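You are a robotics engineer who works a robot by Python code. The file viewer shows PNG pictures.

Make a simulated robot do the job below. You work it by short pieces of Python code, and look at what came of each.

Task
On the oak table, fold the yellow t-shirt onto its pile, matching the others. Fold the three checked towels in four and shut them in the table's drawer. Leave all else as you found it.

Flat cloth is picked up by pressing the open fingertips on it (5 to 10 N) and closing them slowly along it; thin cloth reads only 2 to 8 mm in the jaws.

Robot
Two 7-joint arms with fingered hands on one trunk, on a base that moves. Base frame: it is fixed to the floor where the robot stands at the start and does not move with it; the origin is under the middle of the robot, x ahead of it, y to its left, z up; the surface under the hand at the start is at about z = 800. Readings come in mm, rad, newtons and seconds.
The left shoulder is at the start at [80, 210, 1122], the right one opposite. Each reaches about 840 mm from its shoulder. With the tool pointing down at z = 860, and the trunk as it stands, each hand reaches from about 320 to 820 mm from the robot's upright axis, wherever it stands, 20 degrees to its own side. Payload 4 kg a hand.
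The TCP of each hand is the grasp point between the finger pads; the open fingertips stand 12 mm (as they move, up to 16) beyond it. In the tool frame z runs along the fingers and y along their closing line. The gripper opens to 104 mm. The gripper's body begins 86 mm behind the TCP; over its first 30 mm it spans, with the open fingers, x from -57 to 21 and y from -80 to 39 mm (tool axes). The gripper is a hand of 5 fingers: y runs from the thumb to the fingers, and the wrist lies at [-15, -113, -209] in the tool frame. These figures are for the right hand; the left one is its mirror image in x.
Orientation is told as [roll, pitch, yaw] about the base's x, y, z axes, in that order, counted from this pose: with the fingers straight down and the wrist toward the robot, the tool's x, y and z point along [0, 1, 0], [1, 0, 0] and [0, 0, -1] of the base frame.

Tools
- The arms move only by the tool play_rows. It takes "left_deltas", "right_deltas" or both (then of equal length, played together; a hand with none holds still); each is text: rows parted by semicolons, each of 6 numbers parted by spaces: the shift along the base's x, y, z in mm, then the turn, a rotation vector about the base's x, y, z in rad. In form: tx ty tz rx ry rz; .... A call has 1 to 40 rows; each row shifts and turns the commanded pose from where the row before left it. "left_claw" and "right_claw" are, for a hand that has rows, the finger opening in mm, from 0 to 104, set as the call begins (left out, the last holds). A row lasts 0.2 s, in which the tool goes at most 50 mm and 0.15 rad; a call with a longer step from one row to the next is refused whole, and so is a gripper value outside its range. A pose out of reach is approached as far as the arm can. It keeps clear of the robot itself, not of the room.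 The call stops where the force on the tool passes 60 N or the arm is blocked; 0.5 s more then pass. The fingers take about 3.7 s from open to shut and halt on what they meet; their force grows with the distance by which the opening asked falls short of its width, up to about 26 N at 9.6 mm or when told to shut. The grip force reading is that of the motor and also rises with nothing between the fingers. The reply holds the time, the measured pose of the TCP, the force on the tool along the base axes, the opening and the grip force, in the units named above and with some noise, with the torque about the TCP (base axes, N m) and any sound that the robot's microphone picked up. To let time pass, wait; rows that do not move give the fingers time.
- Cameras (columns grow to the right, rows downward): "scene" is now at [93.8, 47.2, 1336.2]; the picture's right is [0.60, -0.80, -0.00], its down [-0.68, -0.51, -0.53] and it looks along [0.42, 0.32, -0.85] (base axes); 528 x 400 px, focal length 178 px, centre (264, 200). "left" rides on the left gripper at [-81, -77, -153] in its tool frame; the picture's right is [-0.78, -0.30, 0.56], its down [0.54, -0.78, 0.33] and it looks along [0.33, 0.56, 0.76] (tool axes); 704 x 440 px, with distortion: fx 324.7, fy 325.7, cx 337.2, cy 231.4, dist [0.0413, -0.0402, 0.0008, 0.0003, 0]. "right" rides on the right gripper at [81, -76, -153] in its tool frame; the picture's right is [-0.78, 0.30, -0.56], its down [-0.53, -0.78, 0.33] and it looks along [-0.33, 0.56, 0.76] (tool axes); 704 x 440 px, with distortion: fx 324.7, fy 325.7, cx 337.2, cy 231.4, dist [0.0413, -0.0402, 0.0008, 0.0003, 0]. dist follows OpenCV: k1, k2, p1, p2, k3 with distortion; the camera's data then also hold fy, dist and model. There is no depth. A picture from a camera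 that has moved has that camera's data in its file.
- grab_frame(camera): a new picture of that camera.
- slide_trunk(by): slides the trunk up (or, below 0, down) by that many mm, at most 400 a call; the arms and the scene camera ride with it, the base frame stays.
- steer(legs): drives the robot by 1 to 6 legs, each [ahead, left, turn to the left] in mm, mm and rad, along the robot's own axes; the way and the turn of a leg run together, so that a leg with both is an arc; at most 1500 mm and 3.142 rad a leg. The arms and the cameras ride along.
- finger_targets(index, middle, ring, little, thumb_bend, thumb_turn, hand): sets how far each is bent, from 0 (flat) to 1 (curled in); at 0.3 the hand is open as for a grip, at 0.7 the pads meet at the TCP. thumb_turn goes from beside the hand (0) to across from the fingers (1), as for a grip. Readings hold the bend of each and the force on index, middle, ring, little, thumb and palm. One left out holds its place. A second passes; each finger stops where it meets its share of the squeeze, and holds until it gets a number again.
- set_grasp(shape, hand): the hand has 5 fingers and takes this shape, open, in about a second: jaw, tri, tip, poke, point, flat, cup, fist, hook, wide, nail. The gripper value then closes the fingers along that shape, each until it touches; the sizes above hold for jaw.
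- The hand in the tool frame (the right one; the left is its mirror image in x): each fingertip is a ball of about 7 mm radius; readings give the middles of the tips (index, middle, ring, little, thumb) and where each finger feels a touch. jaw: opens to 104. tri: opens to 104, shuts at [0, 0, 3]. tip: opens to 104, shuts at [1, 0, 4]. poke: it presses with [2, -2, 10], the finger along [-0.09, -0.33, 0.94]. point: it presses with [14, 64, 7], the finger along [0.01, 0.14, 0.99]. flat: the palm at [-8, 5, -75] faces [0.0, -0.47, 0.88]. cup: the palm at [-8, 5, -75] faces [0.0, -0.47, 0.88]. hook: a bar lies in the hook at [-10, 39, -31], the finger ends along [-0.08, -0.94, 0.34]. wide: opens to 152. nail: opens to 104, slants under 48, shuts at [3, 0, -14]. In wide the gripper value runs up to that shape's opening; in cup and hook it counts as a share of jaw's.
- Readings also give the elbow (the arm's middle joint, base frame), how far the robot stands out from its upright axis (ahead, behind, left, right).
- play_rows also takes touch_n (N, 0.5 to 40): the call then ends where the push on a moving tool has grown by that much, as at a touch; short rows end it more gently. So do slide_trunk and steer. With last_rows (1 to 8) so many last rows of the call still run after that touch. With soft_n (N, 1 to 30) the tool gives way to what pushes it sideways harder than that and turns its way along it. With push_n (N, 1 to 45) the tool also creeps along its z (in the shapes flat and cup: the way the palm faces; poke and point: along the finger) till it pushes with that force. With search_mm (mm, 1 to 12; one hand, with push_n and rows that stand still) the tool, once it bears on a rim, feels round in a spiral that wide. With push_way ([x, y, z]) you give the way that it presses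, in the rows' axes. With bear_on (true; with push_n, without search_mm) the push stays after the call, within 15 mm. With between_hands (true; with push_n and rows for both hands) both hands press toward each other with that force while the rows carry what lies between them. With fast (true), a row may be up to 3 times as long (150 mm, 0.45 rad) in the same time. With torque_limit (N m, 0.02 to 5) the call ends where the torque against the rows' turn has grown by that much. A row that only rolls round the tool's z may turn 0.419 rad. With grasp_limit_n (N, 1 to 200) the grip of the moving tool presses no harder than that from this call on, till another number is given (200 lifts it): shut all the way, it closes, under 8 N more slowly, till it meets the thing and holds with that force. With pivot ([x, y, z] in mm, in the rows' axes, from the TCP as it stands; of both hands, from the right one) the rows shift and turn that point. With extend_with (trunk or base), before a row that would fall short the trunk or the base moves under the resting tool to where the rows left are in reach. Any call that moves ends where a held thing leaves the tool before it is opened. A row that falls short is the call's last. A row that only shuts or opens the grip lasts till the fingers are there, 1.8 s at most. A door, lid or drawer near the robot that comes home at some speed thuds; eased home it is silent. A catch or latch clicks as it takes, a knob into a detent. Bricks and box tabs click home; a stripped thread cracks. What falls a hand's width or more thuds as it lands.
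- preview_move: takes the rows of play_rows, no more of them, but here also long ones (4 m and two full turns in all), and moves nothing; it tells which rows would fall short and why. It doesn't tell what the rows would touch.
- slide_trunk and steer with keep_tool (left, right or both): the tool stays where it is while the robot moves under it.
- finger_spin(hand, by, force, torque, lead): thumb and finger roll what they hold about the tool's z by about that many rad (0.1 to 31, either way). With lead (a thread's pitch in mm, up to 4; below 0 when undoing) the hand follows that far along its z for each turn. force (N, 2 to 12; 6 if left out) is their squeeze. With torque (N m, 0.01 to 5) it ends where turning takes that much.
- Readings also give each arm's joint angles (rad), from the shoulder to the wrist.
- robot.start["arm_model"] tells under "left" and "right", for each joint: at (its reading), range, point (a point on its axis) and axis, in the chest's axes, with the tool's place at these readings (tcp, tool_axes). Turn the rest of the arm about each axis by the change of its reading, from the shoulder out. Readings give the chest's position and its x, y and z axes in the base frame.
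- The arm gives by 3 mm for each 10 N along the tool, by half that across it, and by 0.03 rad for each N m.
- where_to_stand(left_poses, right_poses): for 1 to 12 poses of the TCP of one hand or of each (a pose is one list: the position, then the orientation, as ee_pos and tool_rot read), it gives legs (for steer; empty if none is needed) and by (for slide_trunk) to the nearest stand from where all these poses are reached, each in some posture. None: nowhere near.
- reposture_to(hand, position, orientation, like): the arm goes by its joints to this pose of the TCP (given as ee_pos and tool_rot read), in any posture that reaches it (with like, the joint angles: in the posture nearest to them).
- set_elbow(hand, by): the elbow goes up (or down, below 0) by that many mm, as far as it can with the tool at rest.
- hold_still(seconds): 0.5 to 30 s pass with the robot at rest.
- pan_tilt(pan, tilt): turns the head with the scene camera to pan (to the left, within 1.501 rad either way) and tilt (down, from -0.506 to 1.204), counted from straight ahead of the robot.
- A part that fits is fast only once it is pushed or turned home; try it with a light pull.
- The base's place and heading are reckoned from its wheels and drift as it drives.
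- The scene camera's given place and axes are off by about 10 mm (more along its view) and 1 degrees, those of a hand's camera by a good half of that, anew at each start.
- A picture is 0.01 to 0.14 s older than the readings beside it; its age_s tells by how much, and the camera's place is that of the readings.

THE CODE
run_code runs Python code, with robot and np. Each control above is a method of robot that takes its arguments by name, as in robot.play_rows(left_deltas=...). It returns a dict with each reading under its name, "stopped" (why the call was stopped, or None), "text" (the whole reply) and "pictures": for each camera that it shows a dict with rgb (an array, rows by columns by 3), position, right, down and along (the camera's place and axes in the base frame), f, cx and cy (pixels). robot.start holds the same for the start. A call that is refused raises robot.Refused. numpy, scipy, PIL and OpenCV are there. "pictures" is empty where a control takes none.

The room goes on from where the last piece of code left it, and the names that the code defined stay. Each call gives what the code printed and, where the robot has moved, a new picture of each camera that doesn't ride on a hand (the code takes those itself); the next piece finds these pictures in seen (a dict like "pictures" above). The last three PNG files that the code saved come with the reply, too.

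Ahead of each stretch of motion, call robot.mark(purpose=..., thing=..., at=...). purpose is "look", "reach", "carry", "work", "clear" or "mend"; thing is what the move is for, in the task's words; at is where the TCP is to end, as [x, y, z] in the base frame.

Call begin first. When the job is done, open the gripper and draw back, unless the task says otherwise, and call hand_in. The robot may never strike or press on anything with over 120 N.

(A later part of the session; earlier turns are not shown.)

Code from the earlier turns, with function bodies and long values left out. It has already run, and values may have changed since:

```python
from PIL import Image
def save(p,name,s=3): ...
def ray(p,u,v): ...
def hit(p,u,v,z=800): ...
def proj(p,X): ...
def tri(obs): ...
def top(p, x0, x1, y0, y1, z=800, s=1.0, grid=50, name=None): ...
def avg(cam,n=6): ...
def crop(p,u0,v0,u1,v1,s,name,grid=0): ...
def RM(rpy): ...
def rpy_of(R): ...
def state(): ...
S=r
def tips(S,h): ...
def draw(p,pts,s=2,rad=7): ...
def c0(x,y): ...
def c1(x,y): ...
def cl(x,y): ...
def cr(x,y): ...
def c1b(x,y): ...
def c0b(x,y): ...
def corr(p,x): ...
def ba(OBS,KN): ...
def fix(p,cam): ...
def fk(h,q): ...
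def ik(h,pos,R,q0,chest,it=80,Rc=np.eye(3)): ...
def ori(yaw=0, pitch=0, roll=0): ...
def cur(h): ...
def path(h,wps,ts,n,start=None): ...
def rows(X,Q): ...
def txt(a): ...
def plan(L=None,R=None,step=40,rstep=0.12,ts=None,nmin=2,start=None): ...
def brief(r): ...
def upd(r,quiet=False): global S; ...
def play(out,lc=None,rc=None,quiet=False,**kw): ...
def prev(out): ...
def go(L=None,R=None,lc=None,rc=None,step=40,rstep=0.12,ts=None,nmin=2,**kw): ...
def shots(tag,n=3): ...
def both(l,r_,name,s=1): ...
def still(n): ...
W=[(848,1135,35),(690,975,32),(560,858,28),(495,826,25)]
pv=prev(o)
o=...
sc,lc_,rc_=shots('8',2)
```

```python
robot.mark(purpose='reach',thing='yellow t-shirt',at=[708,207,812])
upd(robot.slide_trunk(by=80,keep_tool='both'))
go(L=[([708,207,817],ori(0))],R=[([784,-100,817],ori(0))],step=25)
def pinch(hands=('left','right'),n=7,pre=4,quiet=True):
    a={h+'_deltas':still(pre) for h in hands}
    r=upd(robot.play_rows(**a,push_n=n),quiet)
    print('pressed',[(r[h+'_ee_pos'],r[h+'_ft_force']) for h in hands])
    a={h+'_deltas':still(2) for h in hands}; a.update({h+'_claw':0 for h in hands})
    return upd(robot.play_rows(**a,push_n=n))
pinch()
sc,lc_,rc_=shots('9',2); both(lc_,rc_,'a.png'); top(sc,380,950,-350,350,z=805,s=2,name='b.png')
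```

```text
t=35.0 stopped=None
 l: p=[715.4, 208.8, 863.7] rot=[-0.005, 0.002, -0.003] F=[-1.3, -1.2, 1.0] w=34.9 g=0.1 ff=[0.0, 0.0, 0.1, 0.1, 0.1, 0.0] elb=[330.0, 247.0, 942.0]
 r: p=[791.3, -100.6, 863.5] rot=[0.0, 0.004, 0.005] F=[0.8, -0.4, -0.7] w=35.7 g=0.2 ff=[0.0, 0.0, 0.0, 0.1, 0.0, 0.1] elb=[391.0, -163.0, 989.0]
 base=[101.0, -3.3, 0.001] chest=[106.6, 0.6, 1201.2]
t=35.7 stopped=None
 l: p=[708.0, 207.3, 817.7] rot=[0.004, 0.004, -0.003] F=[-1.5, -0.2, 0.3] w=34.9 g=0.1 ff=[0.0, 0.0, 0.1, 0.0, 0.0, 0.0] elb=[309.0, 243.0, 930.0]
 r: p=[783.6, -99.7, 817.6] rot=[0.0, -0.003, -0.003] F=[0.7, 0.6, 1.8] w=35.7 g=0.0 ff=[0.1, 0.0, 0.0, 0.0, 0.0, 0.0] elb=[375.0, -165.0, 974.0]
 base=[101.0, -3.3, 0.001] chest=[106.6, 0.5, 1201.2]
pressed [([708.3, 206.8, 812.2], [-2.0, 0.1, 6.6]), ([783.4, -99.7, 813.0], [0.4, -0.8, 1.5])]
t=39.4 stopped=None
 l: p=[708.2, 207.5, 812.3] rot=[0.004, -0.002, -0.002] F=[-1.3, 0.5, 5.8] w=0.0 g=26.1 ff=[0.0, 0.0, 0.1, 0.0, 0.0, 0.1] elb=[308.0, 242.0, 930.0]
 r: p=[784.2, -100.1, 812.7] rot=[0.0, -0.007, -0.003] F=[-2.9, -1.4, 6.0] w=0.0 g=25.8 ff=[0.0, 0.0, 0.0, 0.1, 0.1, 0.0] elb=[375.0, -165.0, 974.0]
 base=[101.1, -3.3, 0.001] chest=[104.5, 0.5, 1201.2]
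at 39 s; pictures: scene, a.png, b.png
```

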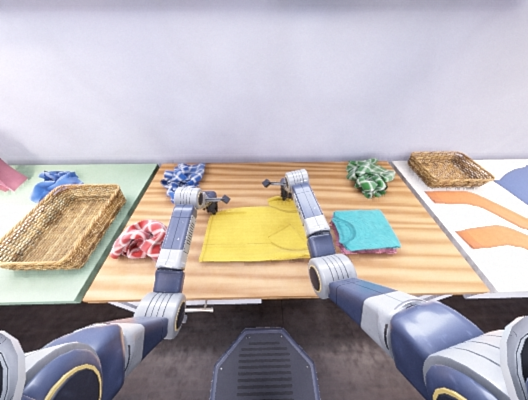

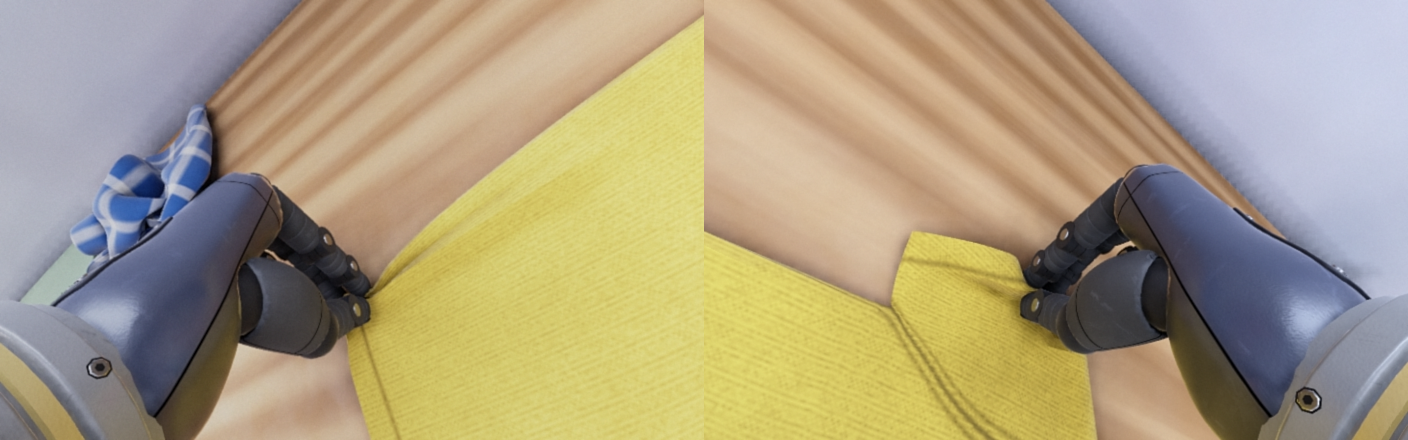

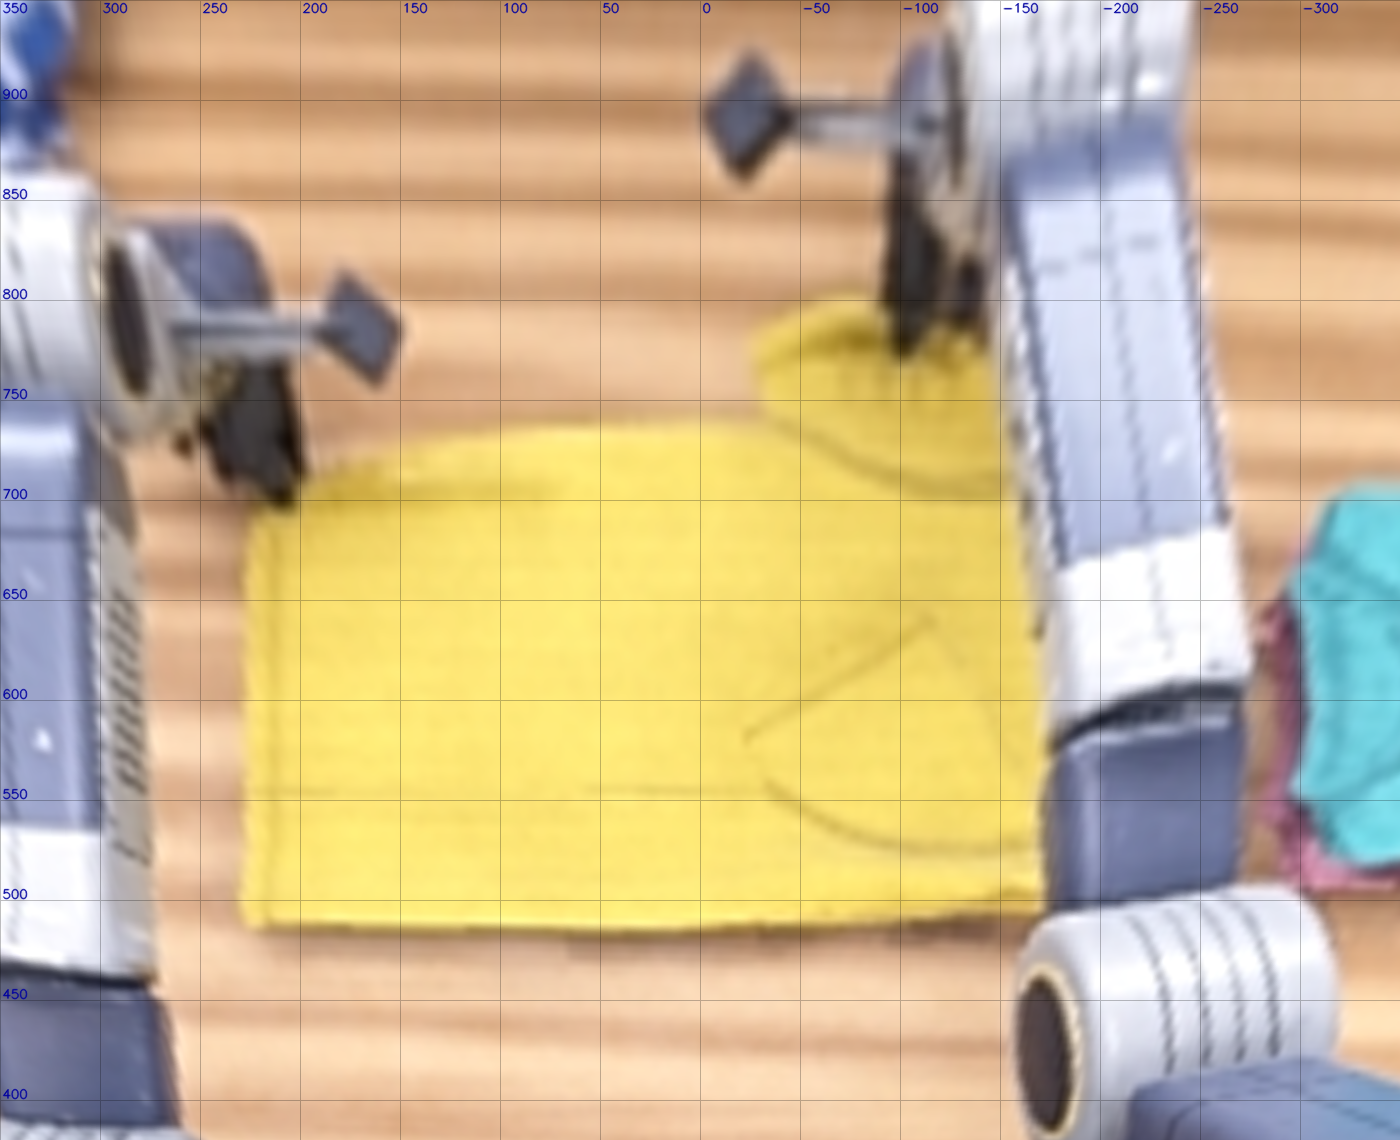

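```python
def sunk(hands=('left','right'),d=4.0):
    # after a press the commanded pose lies a little deeper than the measured one
    global S
    S=dict(S)
    for h in hands: S[h+'_ee_pos']=list(np.array(S[h+'_ee_pos'])+RM(S[h+'_tool_rot'])[:,2]*d)
sunk()
robot.mark(purpose='work',thing='yellow t-shirt',at=[558,-100,832])
WL=[([703,207,832],ori(0,5)),([682,207,850],ori(0,12)),([658,207,852],ori(0,20)),([638,207,843],ori(0,26)),([628,207,832],ori(0,30))]
WR=[([765,-100,862],ori(0,5)),([708,-100,908],ori(0,12)),([640,-100,912],ori(0,20)),([585,-100,878],ori(0,26)),([558,-100,834],ori(0,30))]
o=plan(L=WL,R=WR,step=20); pv=prev(o)
if 'every row is in reach' in pv['text']:
    play(o)
    sc,lc_,rc_=shots('10',2); both(lc_,rc_,'a.png'); top(sc,380,950,-350,350,z=810,s=2,name='b.png')
    Image.fromarray(np.hstack([top(lc_,430,780,-50,300,z=810,s=2),top(rc_,430,780,-250,150,z=810,s=2)])).save('c.png')
```

```text
preview 19 rows: every row is in reach
left fingertips at the last pose, as now bent (base frame): [[631.0, 199.0, 830.0], [632.0, 216.0, 831.0], [627.0, 233.0, 832.0], [623.0, 249.0, 844.0], [620.0, 206.0, 825.0]]
right fingertips at the last pose, as now bent (base frame): [[562.0, -94.0, 831.0], [561.0, -109.0, 831.0], [557.0, -128.0, 833.0], [552.0, -142.0, 844.0], [550.0, -100.0, 825.0]]
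t=43.7 stopped=None
 l: p=[627.3, 206.2, 832.8] rot=[0.0, -0.518, 0.002] F=[-1.3, -0.7, 0.8] w=0.0 g=26.2 ff=[0.1, 0.0, 0.0, 0.0, 0.0, 0.0] elb=[129.0, 199.0, 906.0]
 r: p=[557.6, -99.4, 833.1] rot=[0.0, -0.522, 0.004] F=[-1.0, -0.6, -0.2] w=0.0 g=26.2 ff=[0.0, 0.1, 0.0, 0.0, 0.0, 0.0] elb=[87.0, -249.0, 919.0]
 base=[101.0, -3.3, 0.001] chest=[104.3, 0.2, 1201.2]
at 44 s; pictures: scene, a.png, b.png, c.png
```

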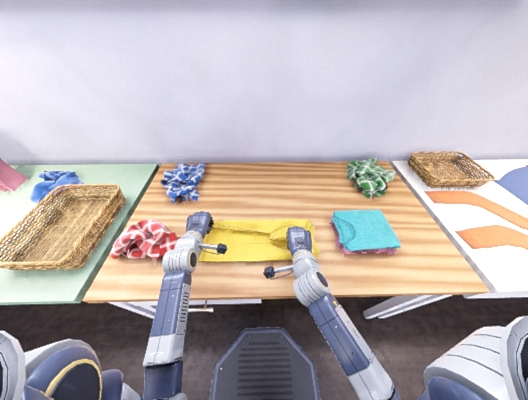

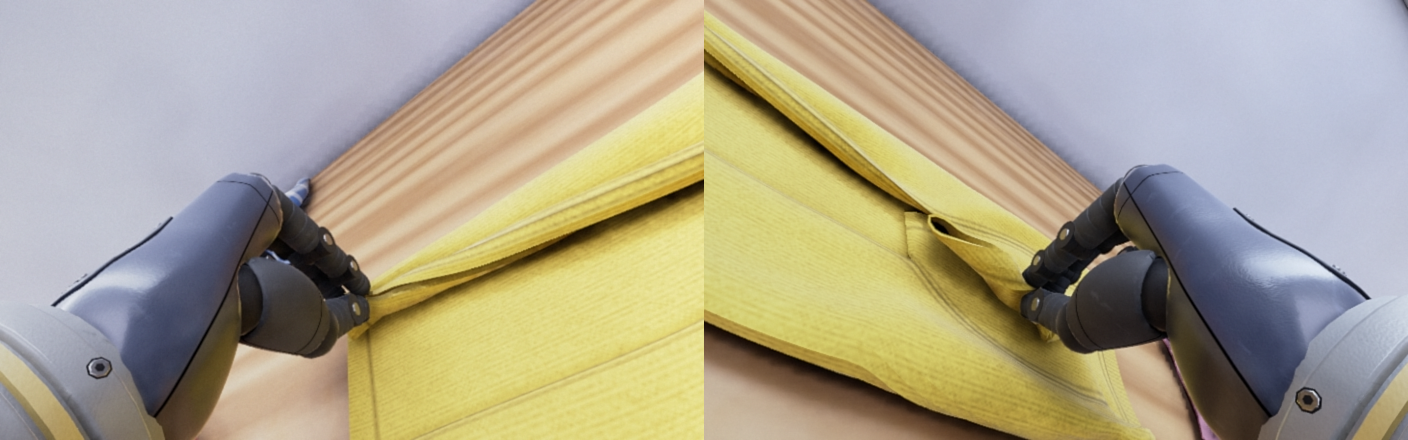

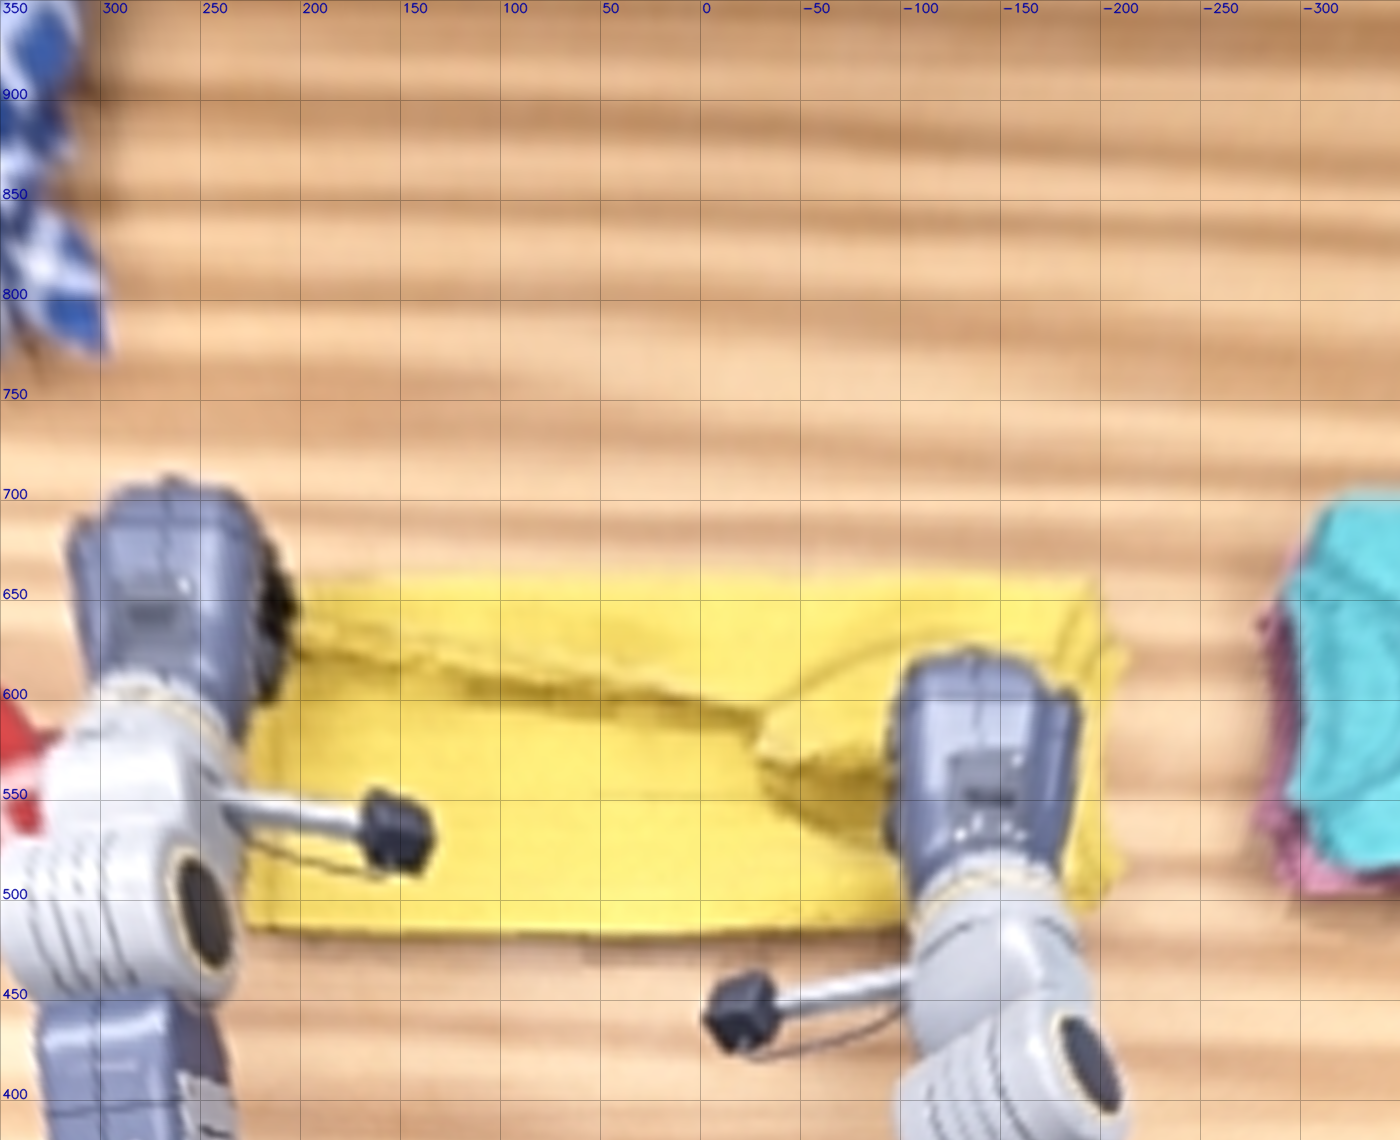

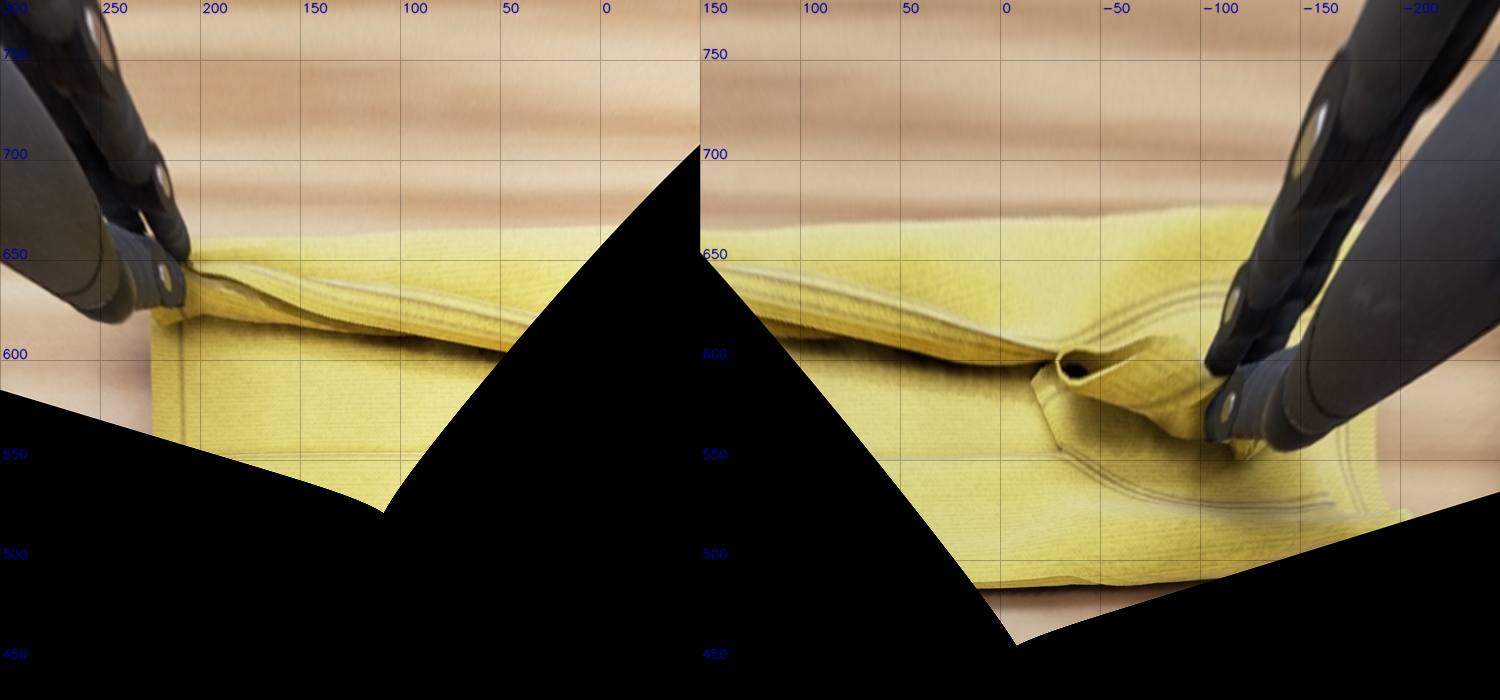

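```python
robot.mark(purpose='clear',thing='yellow t-shirt',at=[515,-100,880])
upd(robot.play_rows(left_deltas=still(1),right_deltas=still(1),left_claw=34,right_claw=34),True)
o=plan(L=[([603,208,836],ori(0,30)),([580,212,848],ori(0,28)),([575,190,900],ori(-10,20))],R=[([530,-100,838],ori(0,30)),([505,-102,852],ori(0,28)),([500,-115,900],ori(10,20))],step=25)
play(o)
sc,lc_,rc_=shots('11',2); both(lc_,rc_,'a.png'); top(sc,380,950,-350,350,z=810,s=2,name='b.png')
Image.fromarray(np.hstack([top(lc_,430,780,-50,300,z=810,s=2),top(rc_,430,780,-250,150,z=810,s=2)])).save('c.png')
```

```text
t=46.7 stopped=None
 l: p=[574.9, 190.0, 900.3] rot=[0.0, -0.352, -0.176] F=[-0.7, 0.6, -0.8] w=34.2 g=0.0 ff=[0.1, 0.0, 0.0, 0.0, 0.0, 0.0] elb=[144.0, 203.0, 905.0]
 r: p=[499.9, -115.4, 900.0] rot=[-0.002, -0.349, 0.171] F=[0.2, -0.1, -2.3] w=35.8 g=0.1 ff=[0.0, 0.1, 0.0, 0.0, 0.0, 0.0] elb=[76.0, -266.0, 928.0]
 base=[101.0, -3.3, 0.001] chest=[104.1, 0.2, 1202.9]
at 47 s; pictures: scene, a.png, b.png, c.png
```

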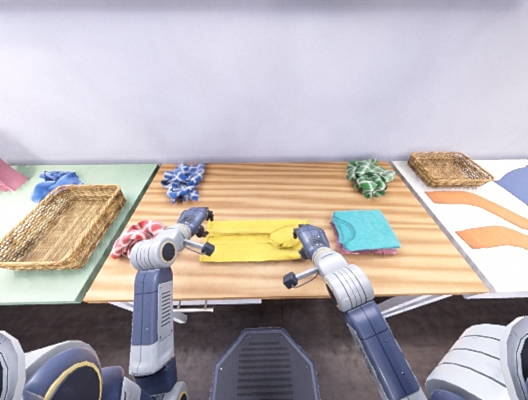

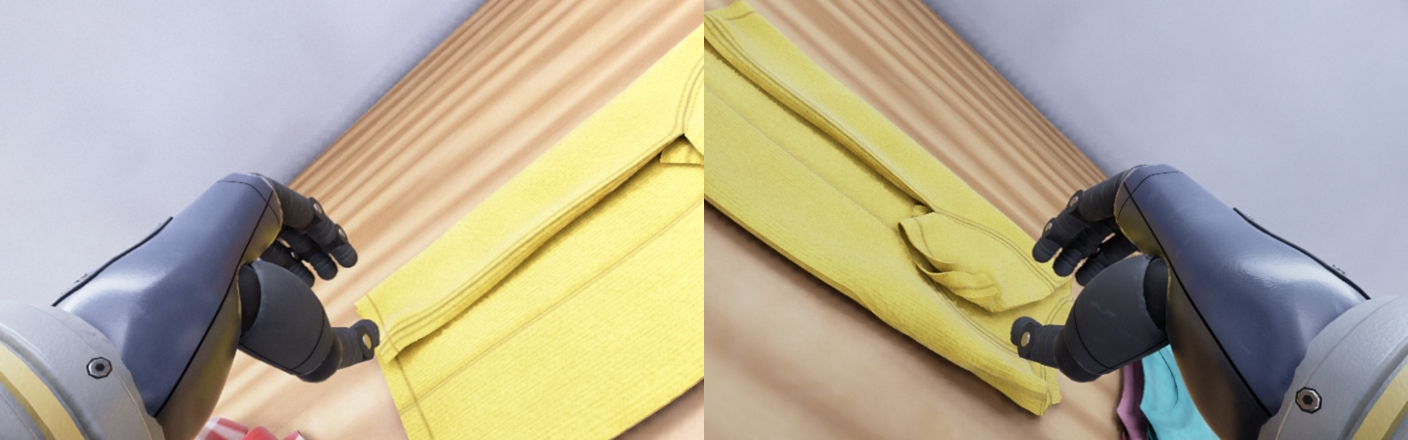

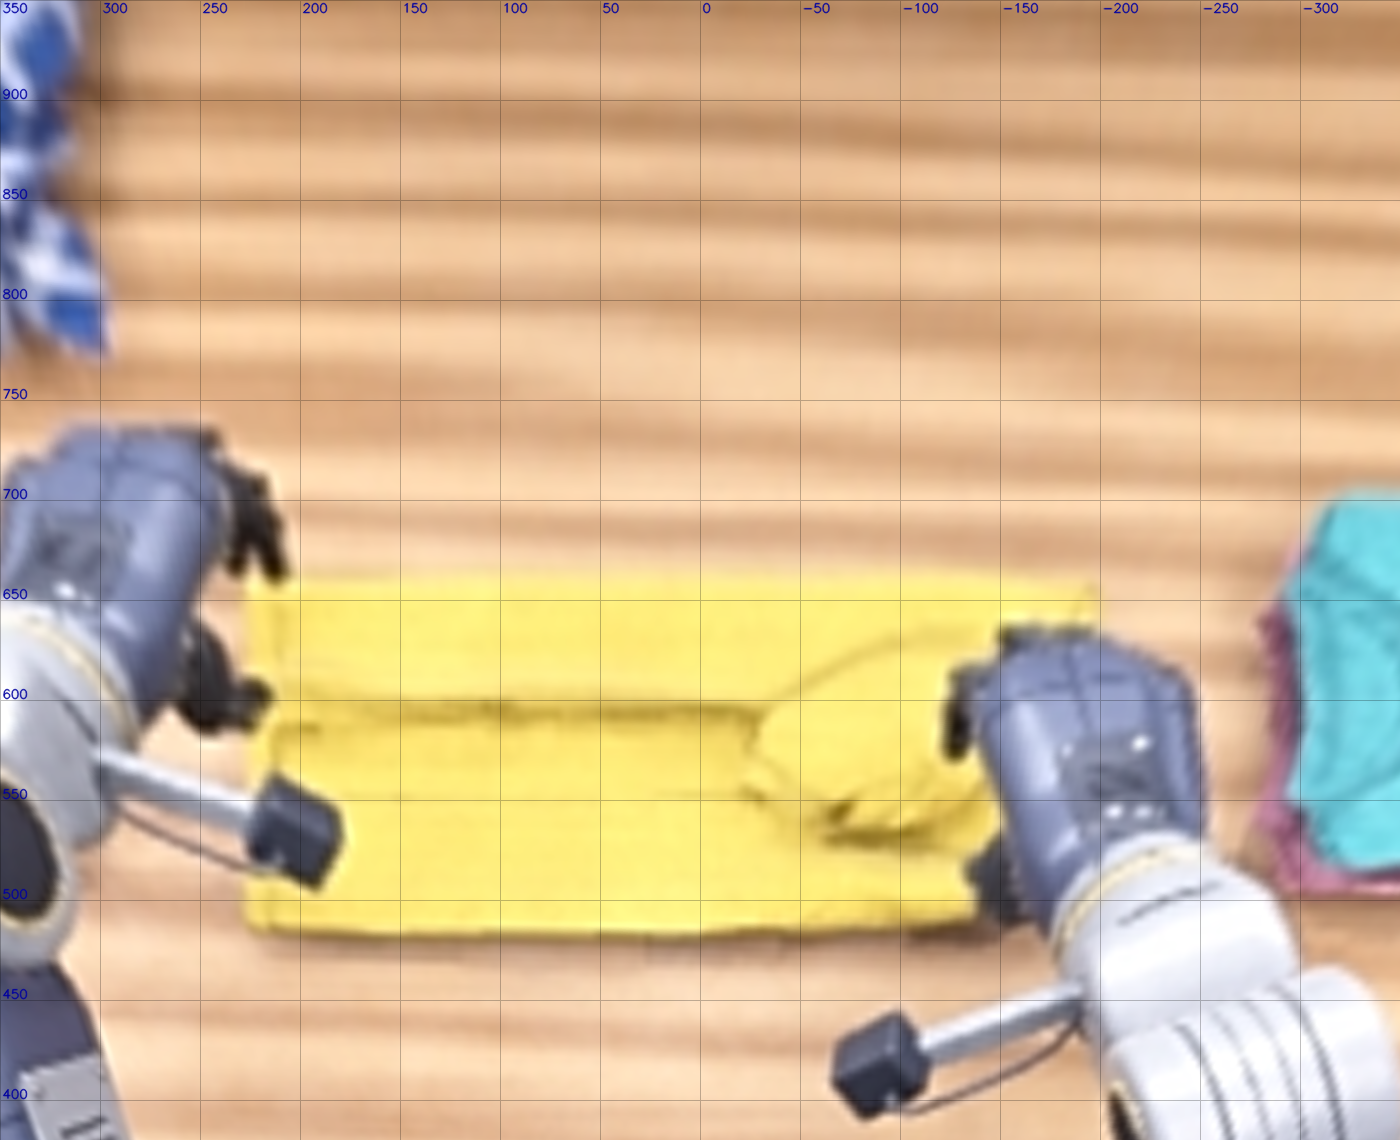

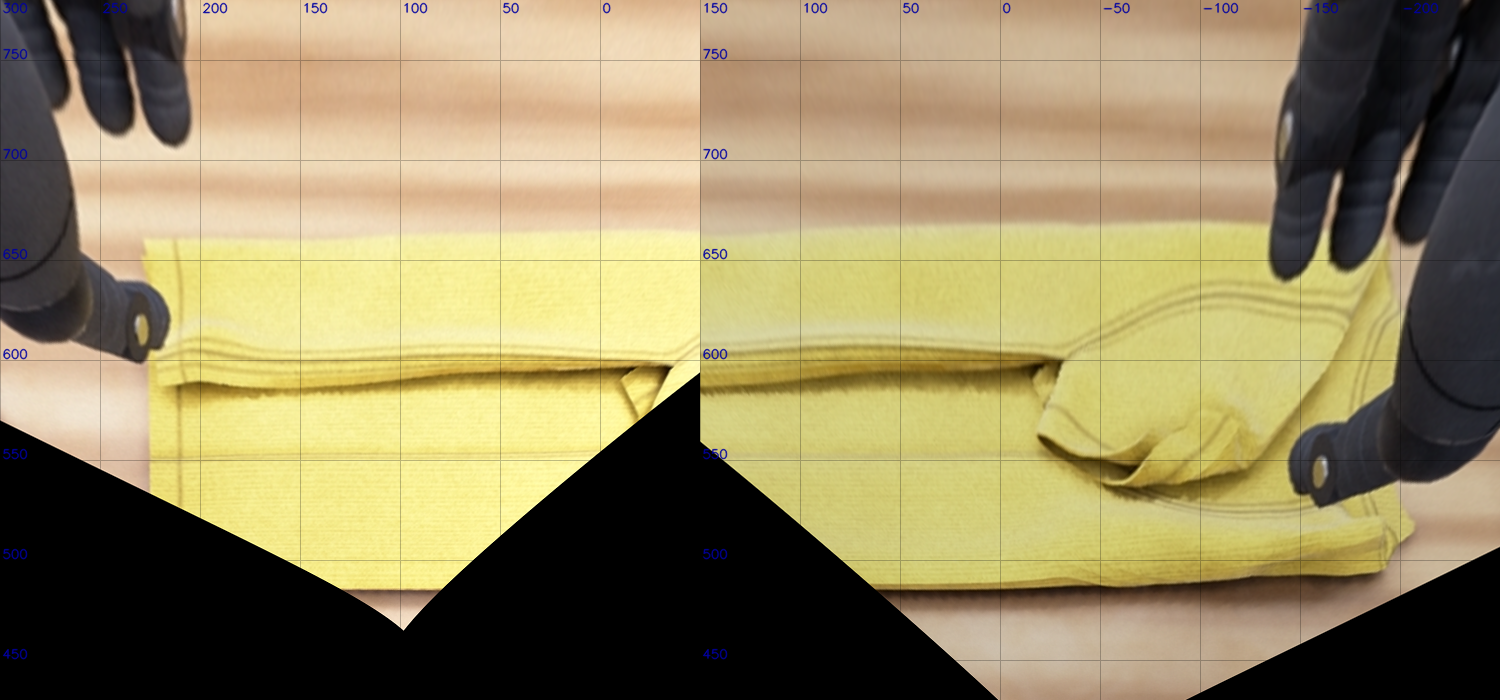

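```python
robot.mark(purpose='reach',thing='yellow t-shirt',at=[636,209,865])
o=plan(L=[([636,205,890],ori(-60,5)),([636,209,865],ori(-90,0))],R=[([500,80,900],ori(65,5)),([506,209,865],ori(90,0))],step=35); pv=prev(o)
if 'every row is in reach' in pv['text']:
    play(o,lc=36,rc=36)
    sc,lc_,rc_=shots('12',2); both(lc_,rc_,'a.png')
    Image.fromarray(np.hstack([top(lc_,430,780,-50,300,z=805,s=2),top(rc_,430,780,-50,300,z=805,s=2)])).save('c.png')
```

```text
preview 14 rows: every row is in reach
left fingertips at the last pose, as now bent (base frame): [[630.0, 186.0, 861.0], [647.0, 186.0, 861.0], [663.0, 185.0, 864.0], [678.0, 183.0, 877.0], [636.0, 235.0, 862.0]]
right fingertips at the last pose, as now bent (base frame): [[500.0, 233.0, 861.0], [518.0, 233.0, 861.0], [533.0, 233.0, 865.0], [549.0, 235.0, 877.0], [506.0, 184.0, 862.0]]
t=50.4 stopped=None
 l: p=[636.5, 209.4, 864.4] rot=[-0.003, -0.004, -1.571] F=[-0.7, -0.6, -0.3] w=35.6 g=0.1 ff=[0.0, 0.1, 0.0, 0.1, 0.1, 0.0] elb=[367.0, 285.0, 978.0]
 r: p=[506.0, 209.5, 864.6] rot=[0.003, 0.002, 1.574] F=[-0.5, -0.1, -0.3] w=37.5 g=0.0 ff=[0.1, 0.0, 0.0, 0.0, 0.1, 0.1] elb=[313.0, -91.0, 959.0]
 base=[101.0, -3.3, 0.001] chest=[106.2, 1.6, 1203.0]
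at 50 s; pictures: scene, a.png, c.png
```

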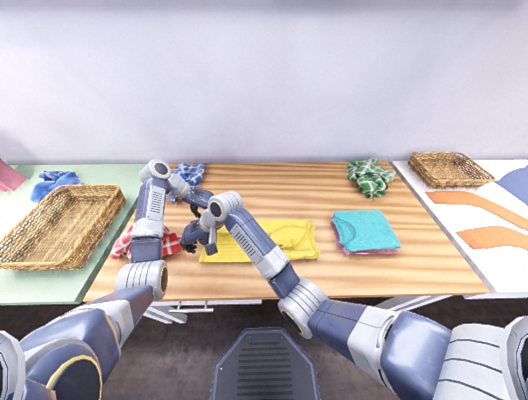

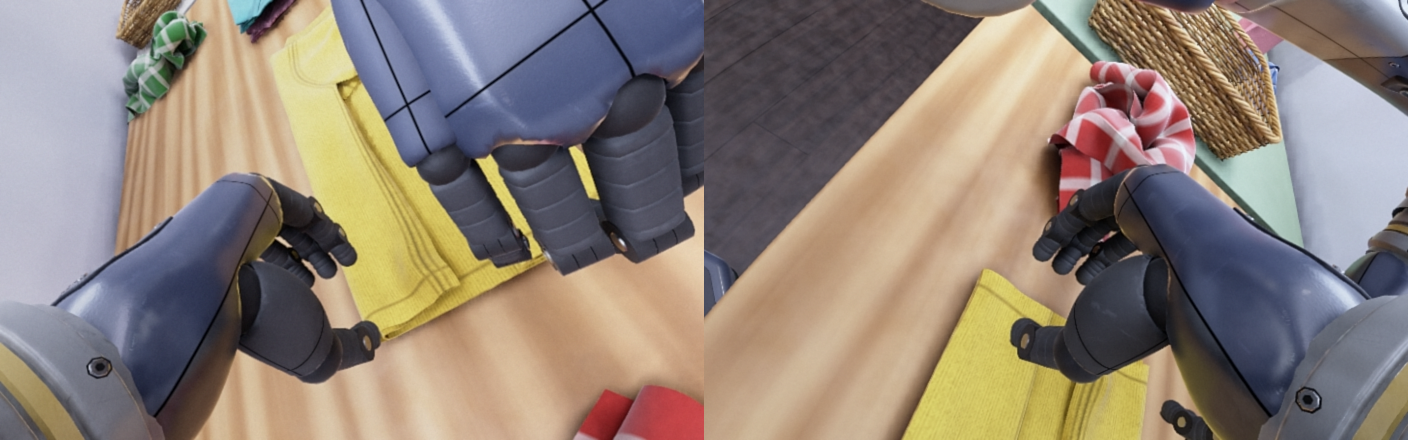

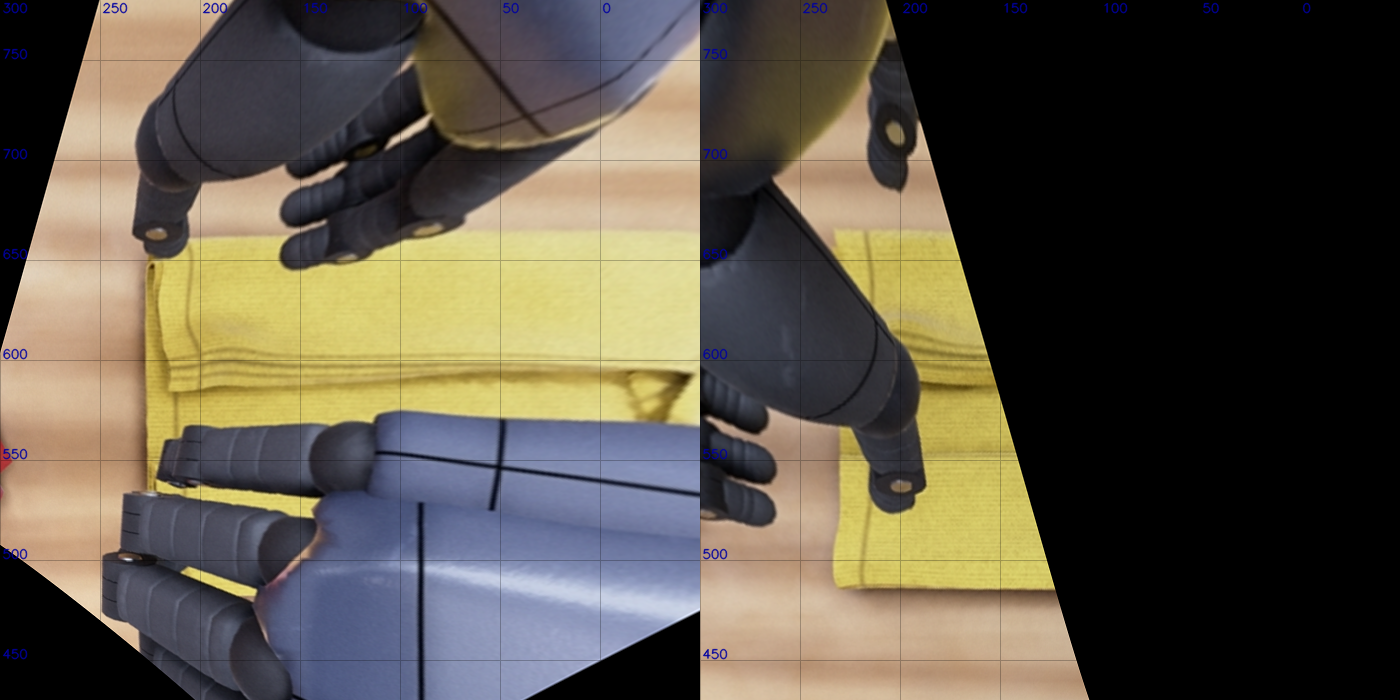

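```python
robot.mark(purpose='reach',thing='yellow t-shirt',at=[636,212,813])
go(L=[([636,212,819],ori(-90))],R=[([507,213,819],ori(90))],step=25,quiet=True)
pinch(pre=6)
sc,lc_,rc_=shots('13',2); both(lc_,rc_,'a.png'); top(sc,380,950,-350,350,z=805,s=2,name='b.png')
```

```text
pressed [([635.7, 212.0, 814.5], [-1.1, 0.0, 6.4]), ([506.7, 214.0, 814.2], [-1.9, 0.0, 8.2])]
t=55.9 stopped=None
 l: p=[636.1, 211.1, 815.0] rot=[0.004, 0.0, -1.571] F=[-2.1, -0.8, 7.3] w=0.0 g=26.2 ff=[0.0, 0.0, 0.0, 0.0, 0.0, 0.1] elb=[356.0, 283.0, 969.0]
 r: p=[507.9, 213.2, 814.0] rot=[-0.009, -0.002, 1.564] F=[1.1, -0.5, 6.8] w=0.0 g=26.7 ff=[0.1, 0.0, 0.1, 0.0, 0.0, 0.0] elb=[304.0, -99.0, 951.0]
 base=[101.0, -3.3, 0.001] chest=[104.7, 0.7, 1203.1]
at 56 s; pictures: scene, a.png, b.png
```

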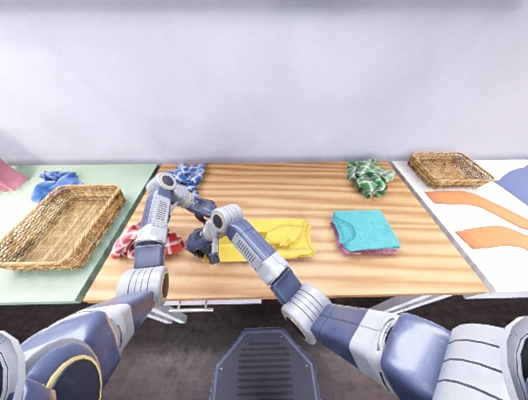

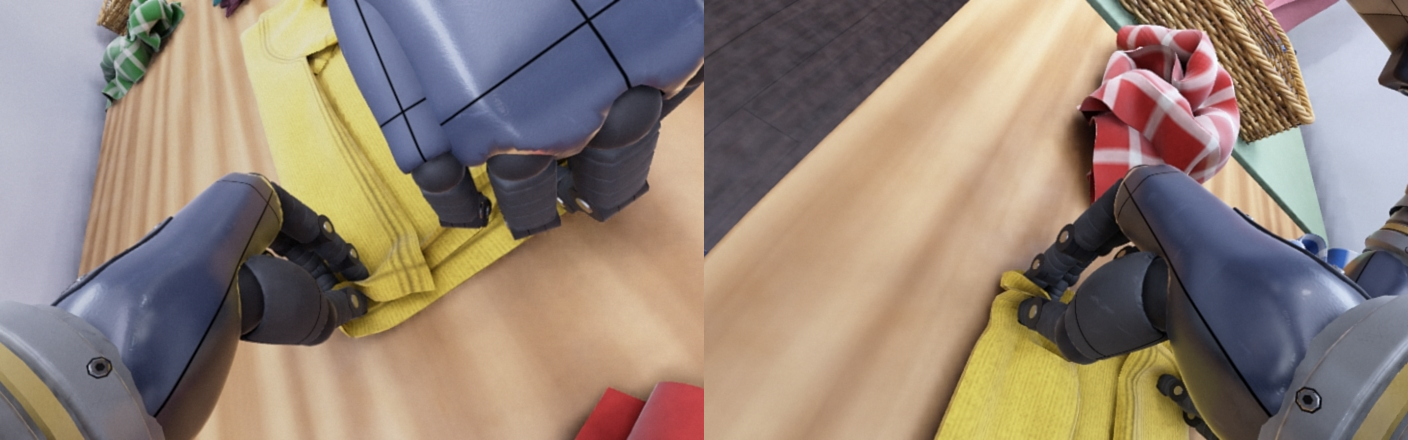

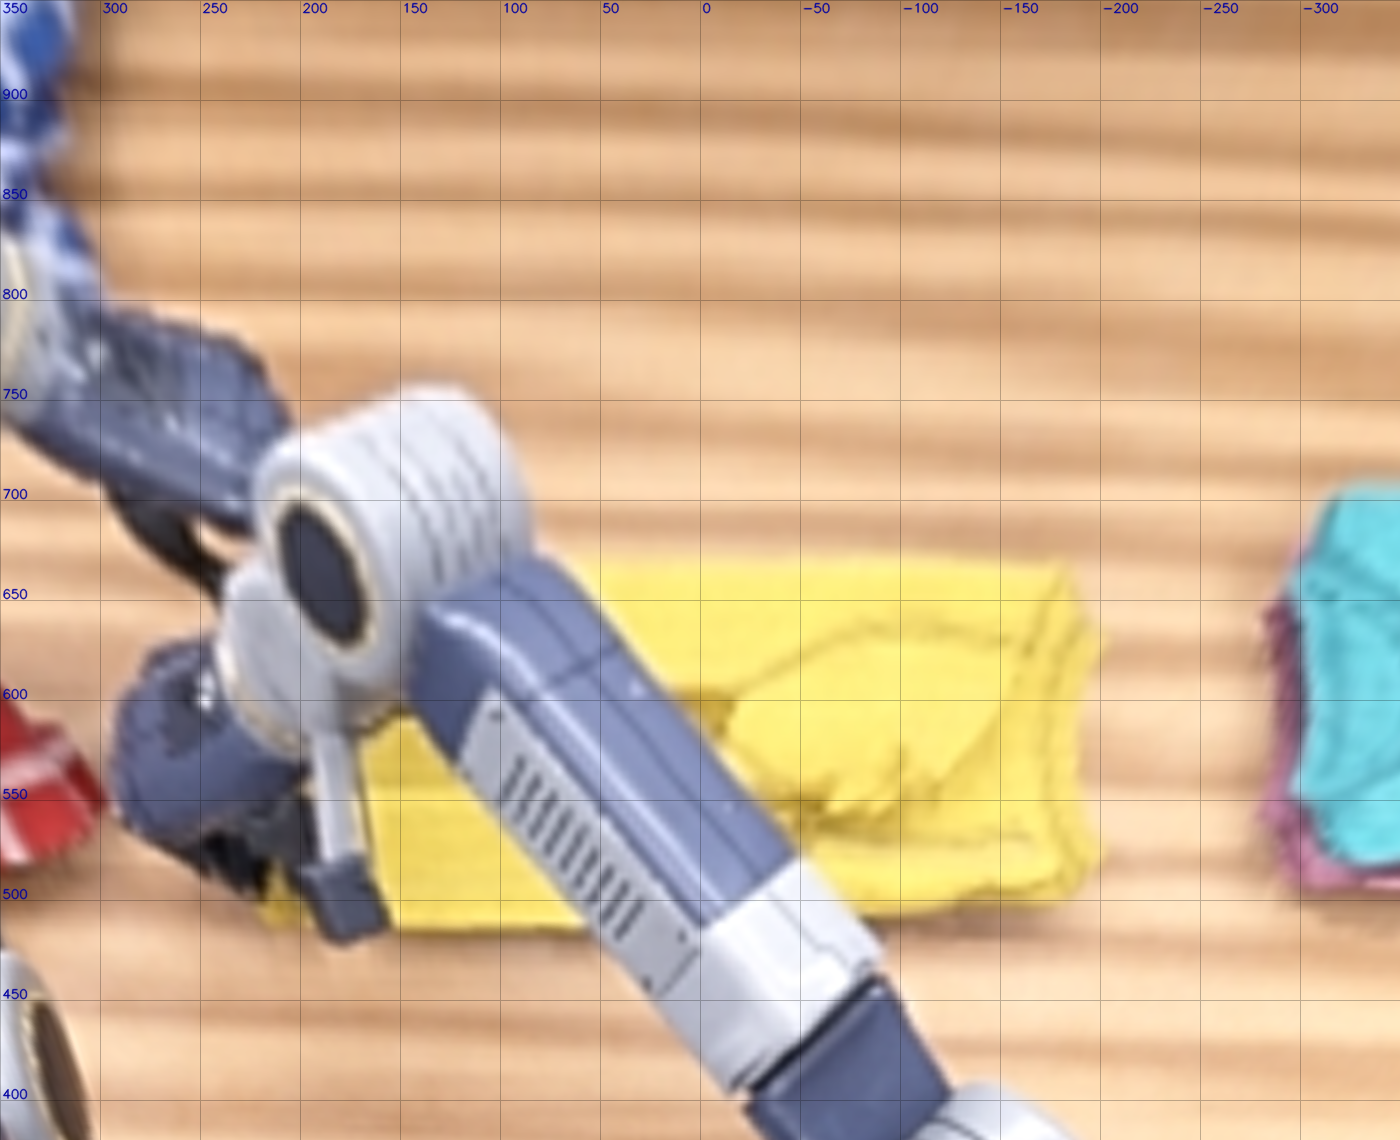

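```python
crop(lc_,260,180,500,380,5,'a.png');crop(rc_,240,200,440,380,5,'b.png')
```

```text
at 56 s; pictures: a.png, b.png
```

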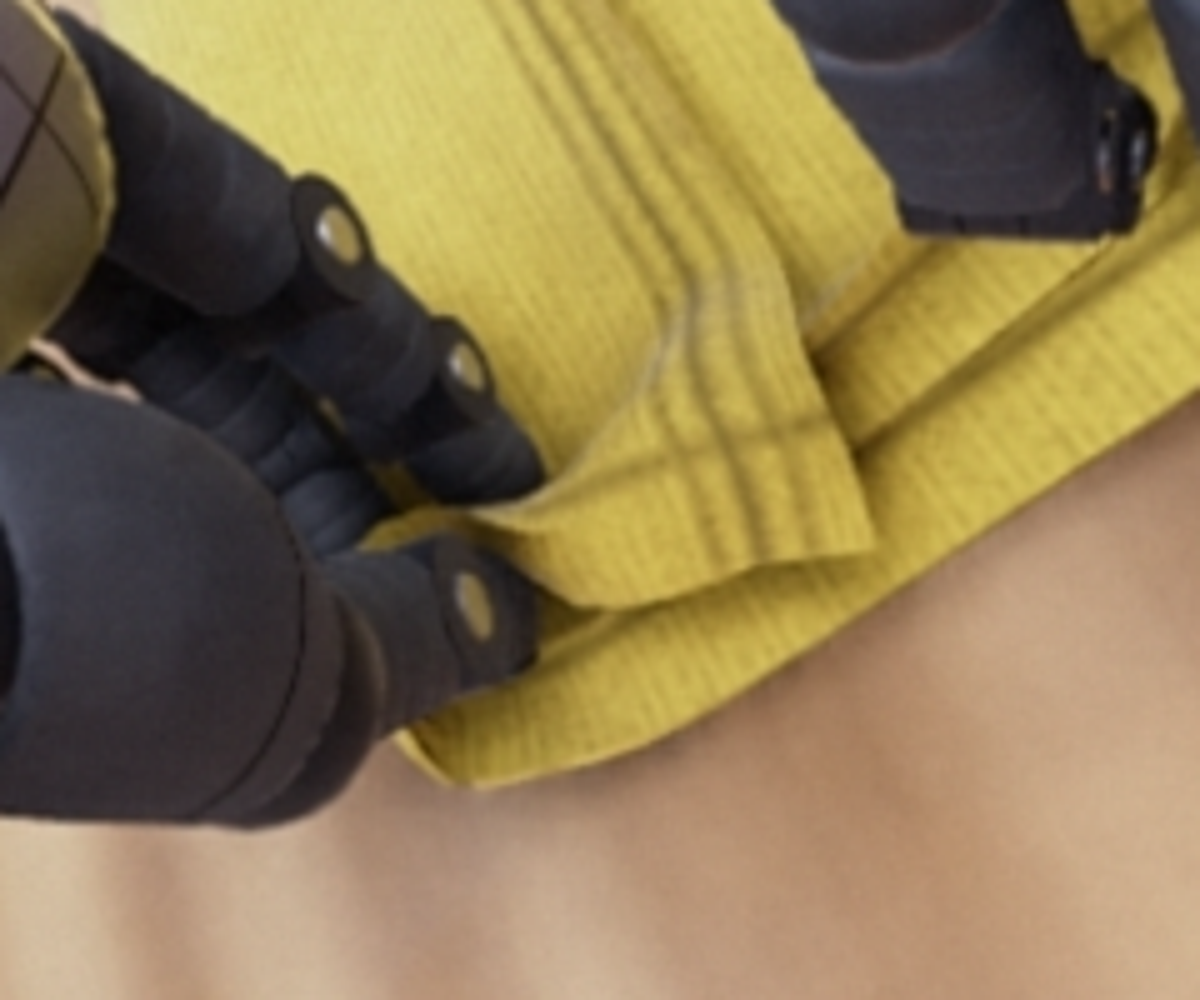

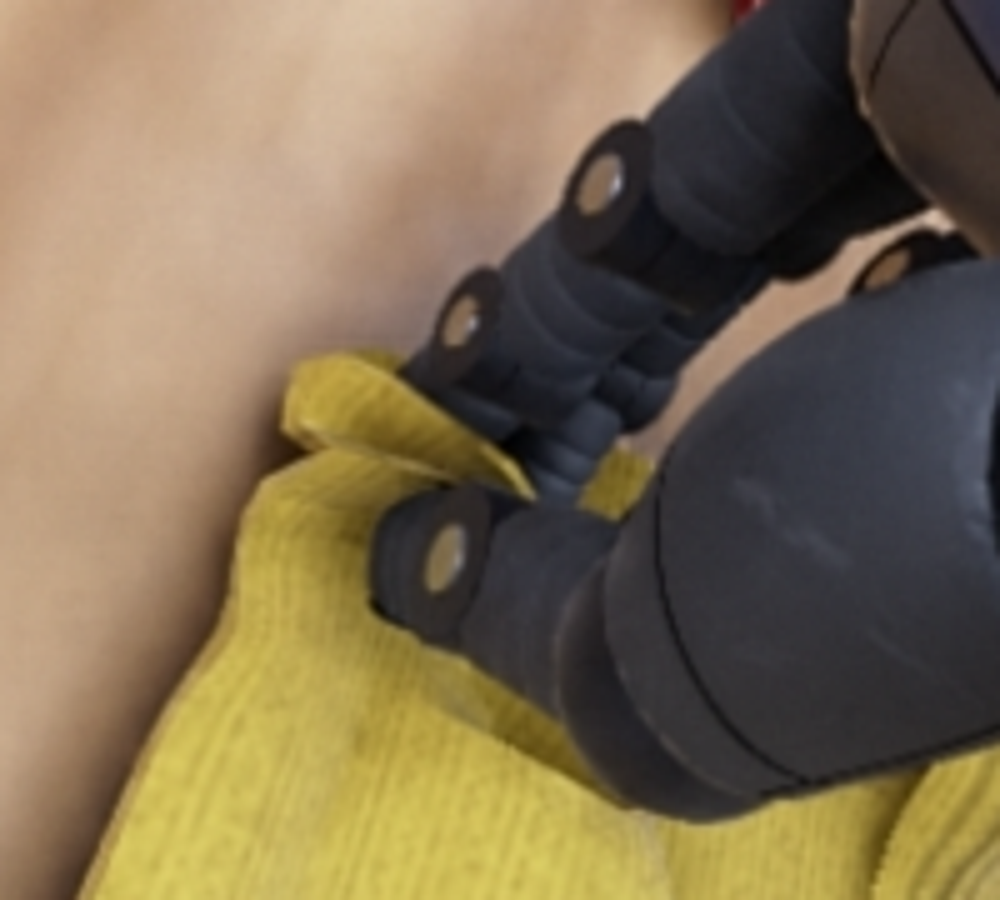

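```python
sunk()
robot.mark(purpose='work',thing='yellow t-shirt',at=[636,-152,843])
A=[(190,875,0.1),(125,945,0.3),(24,972,0.5),(-76,945,0.7),(-128,893,0.9),(-152,843,1)]
o=plan(L=[([636,y,z],ori(-90,-15*f)) for y,z,f in A],R=[([507,y,z],ori(90,25*f)) for y,z,f in A],step=26); pv=prev(o)
if 'every row is in reach' in pv['text']:
    play(o)
    sc,lc_,rc_=shots('14',2); both(lc_,rc_,'a.png'); top(sc,380,950,-350,350,z=812,s=2,name='b.png')
    Image.fromarray(np.hstack([top(lc_,430,780,-280,70,z=812,s=2),top(rc_,430,780,-280,70,z=812,s=2)])).save('c.png')
```

```text
preview 23 rows: every row is in reach
left fingertips at the last pose, as now bent (base frame): [[628.0, -157.0, 836.0], [647.0, -157.0, 837.0], [663.0, -152.0, 843.0], [678.0, -157.0, 854.0], [636.0, -144.0, 842.0]]
right fingertips at the last pose, as now bent (base frame): [[500.0, -150.0, 840.0], [514.0, -149.0, 839.0], [533.0, -152.0, 843.0], [549.0, -156.0, 855.0], [506.0, -164.0, 835.0]]
t=62.0 stopped=None
 l: p=[635.5, -150.6, 842.9] rot=[-0.002, 0.267, -1.571] F=[-0.6, -0.1, 0.8] w=0.0 g=26.0 ff=[0.0, 0.0, 0.0, 0.0, 0.0, 0.0] elb=[418.0, 97.0, 1055.0]
 r: p=[505.9, -152.8, 843.4] rot=[0.009, -0.438, 1.574] F=[0.3, 1.5, 0.9] w=0.0 g=26.3 ff=[0.1, 0.1, 0.0, 0.0, 0.0, 0.0] elb=[249.0, -240.0, 911.0]
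 base=[101.0, -3.3, 0.001] chest=[106.1, -1.1, 1203.3]
at 62 s; pictures: scene, a.png, b.png, c.png
```

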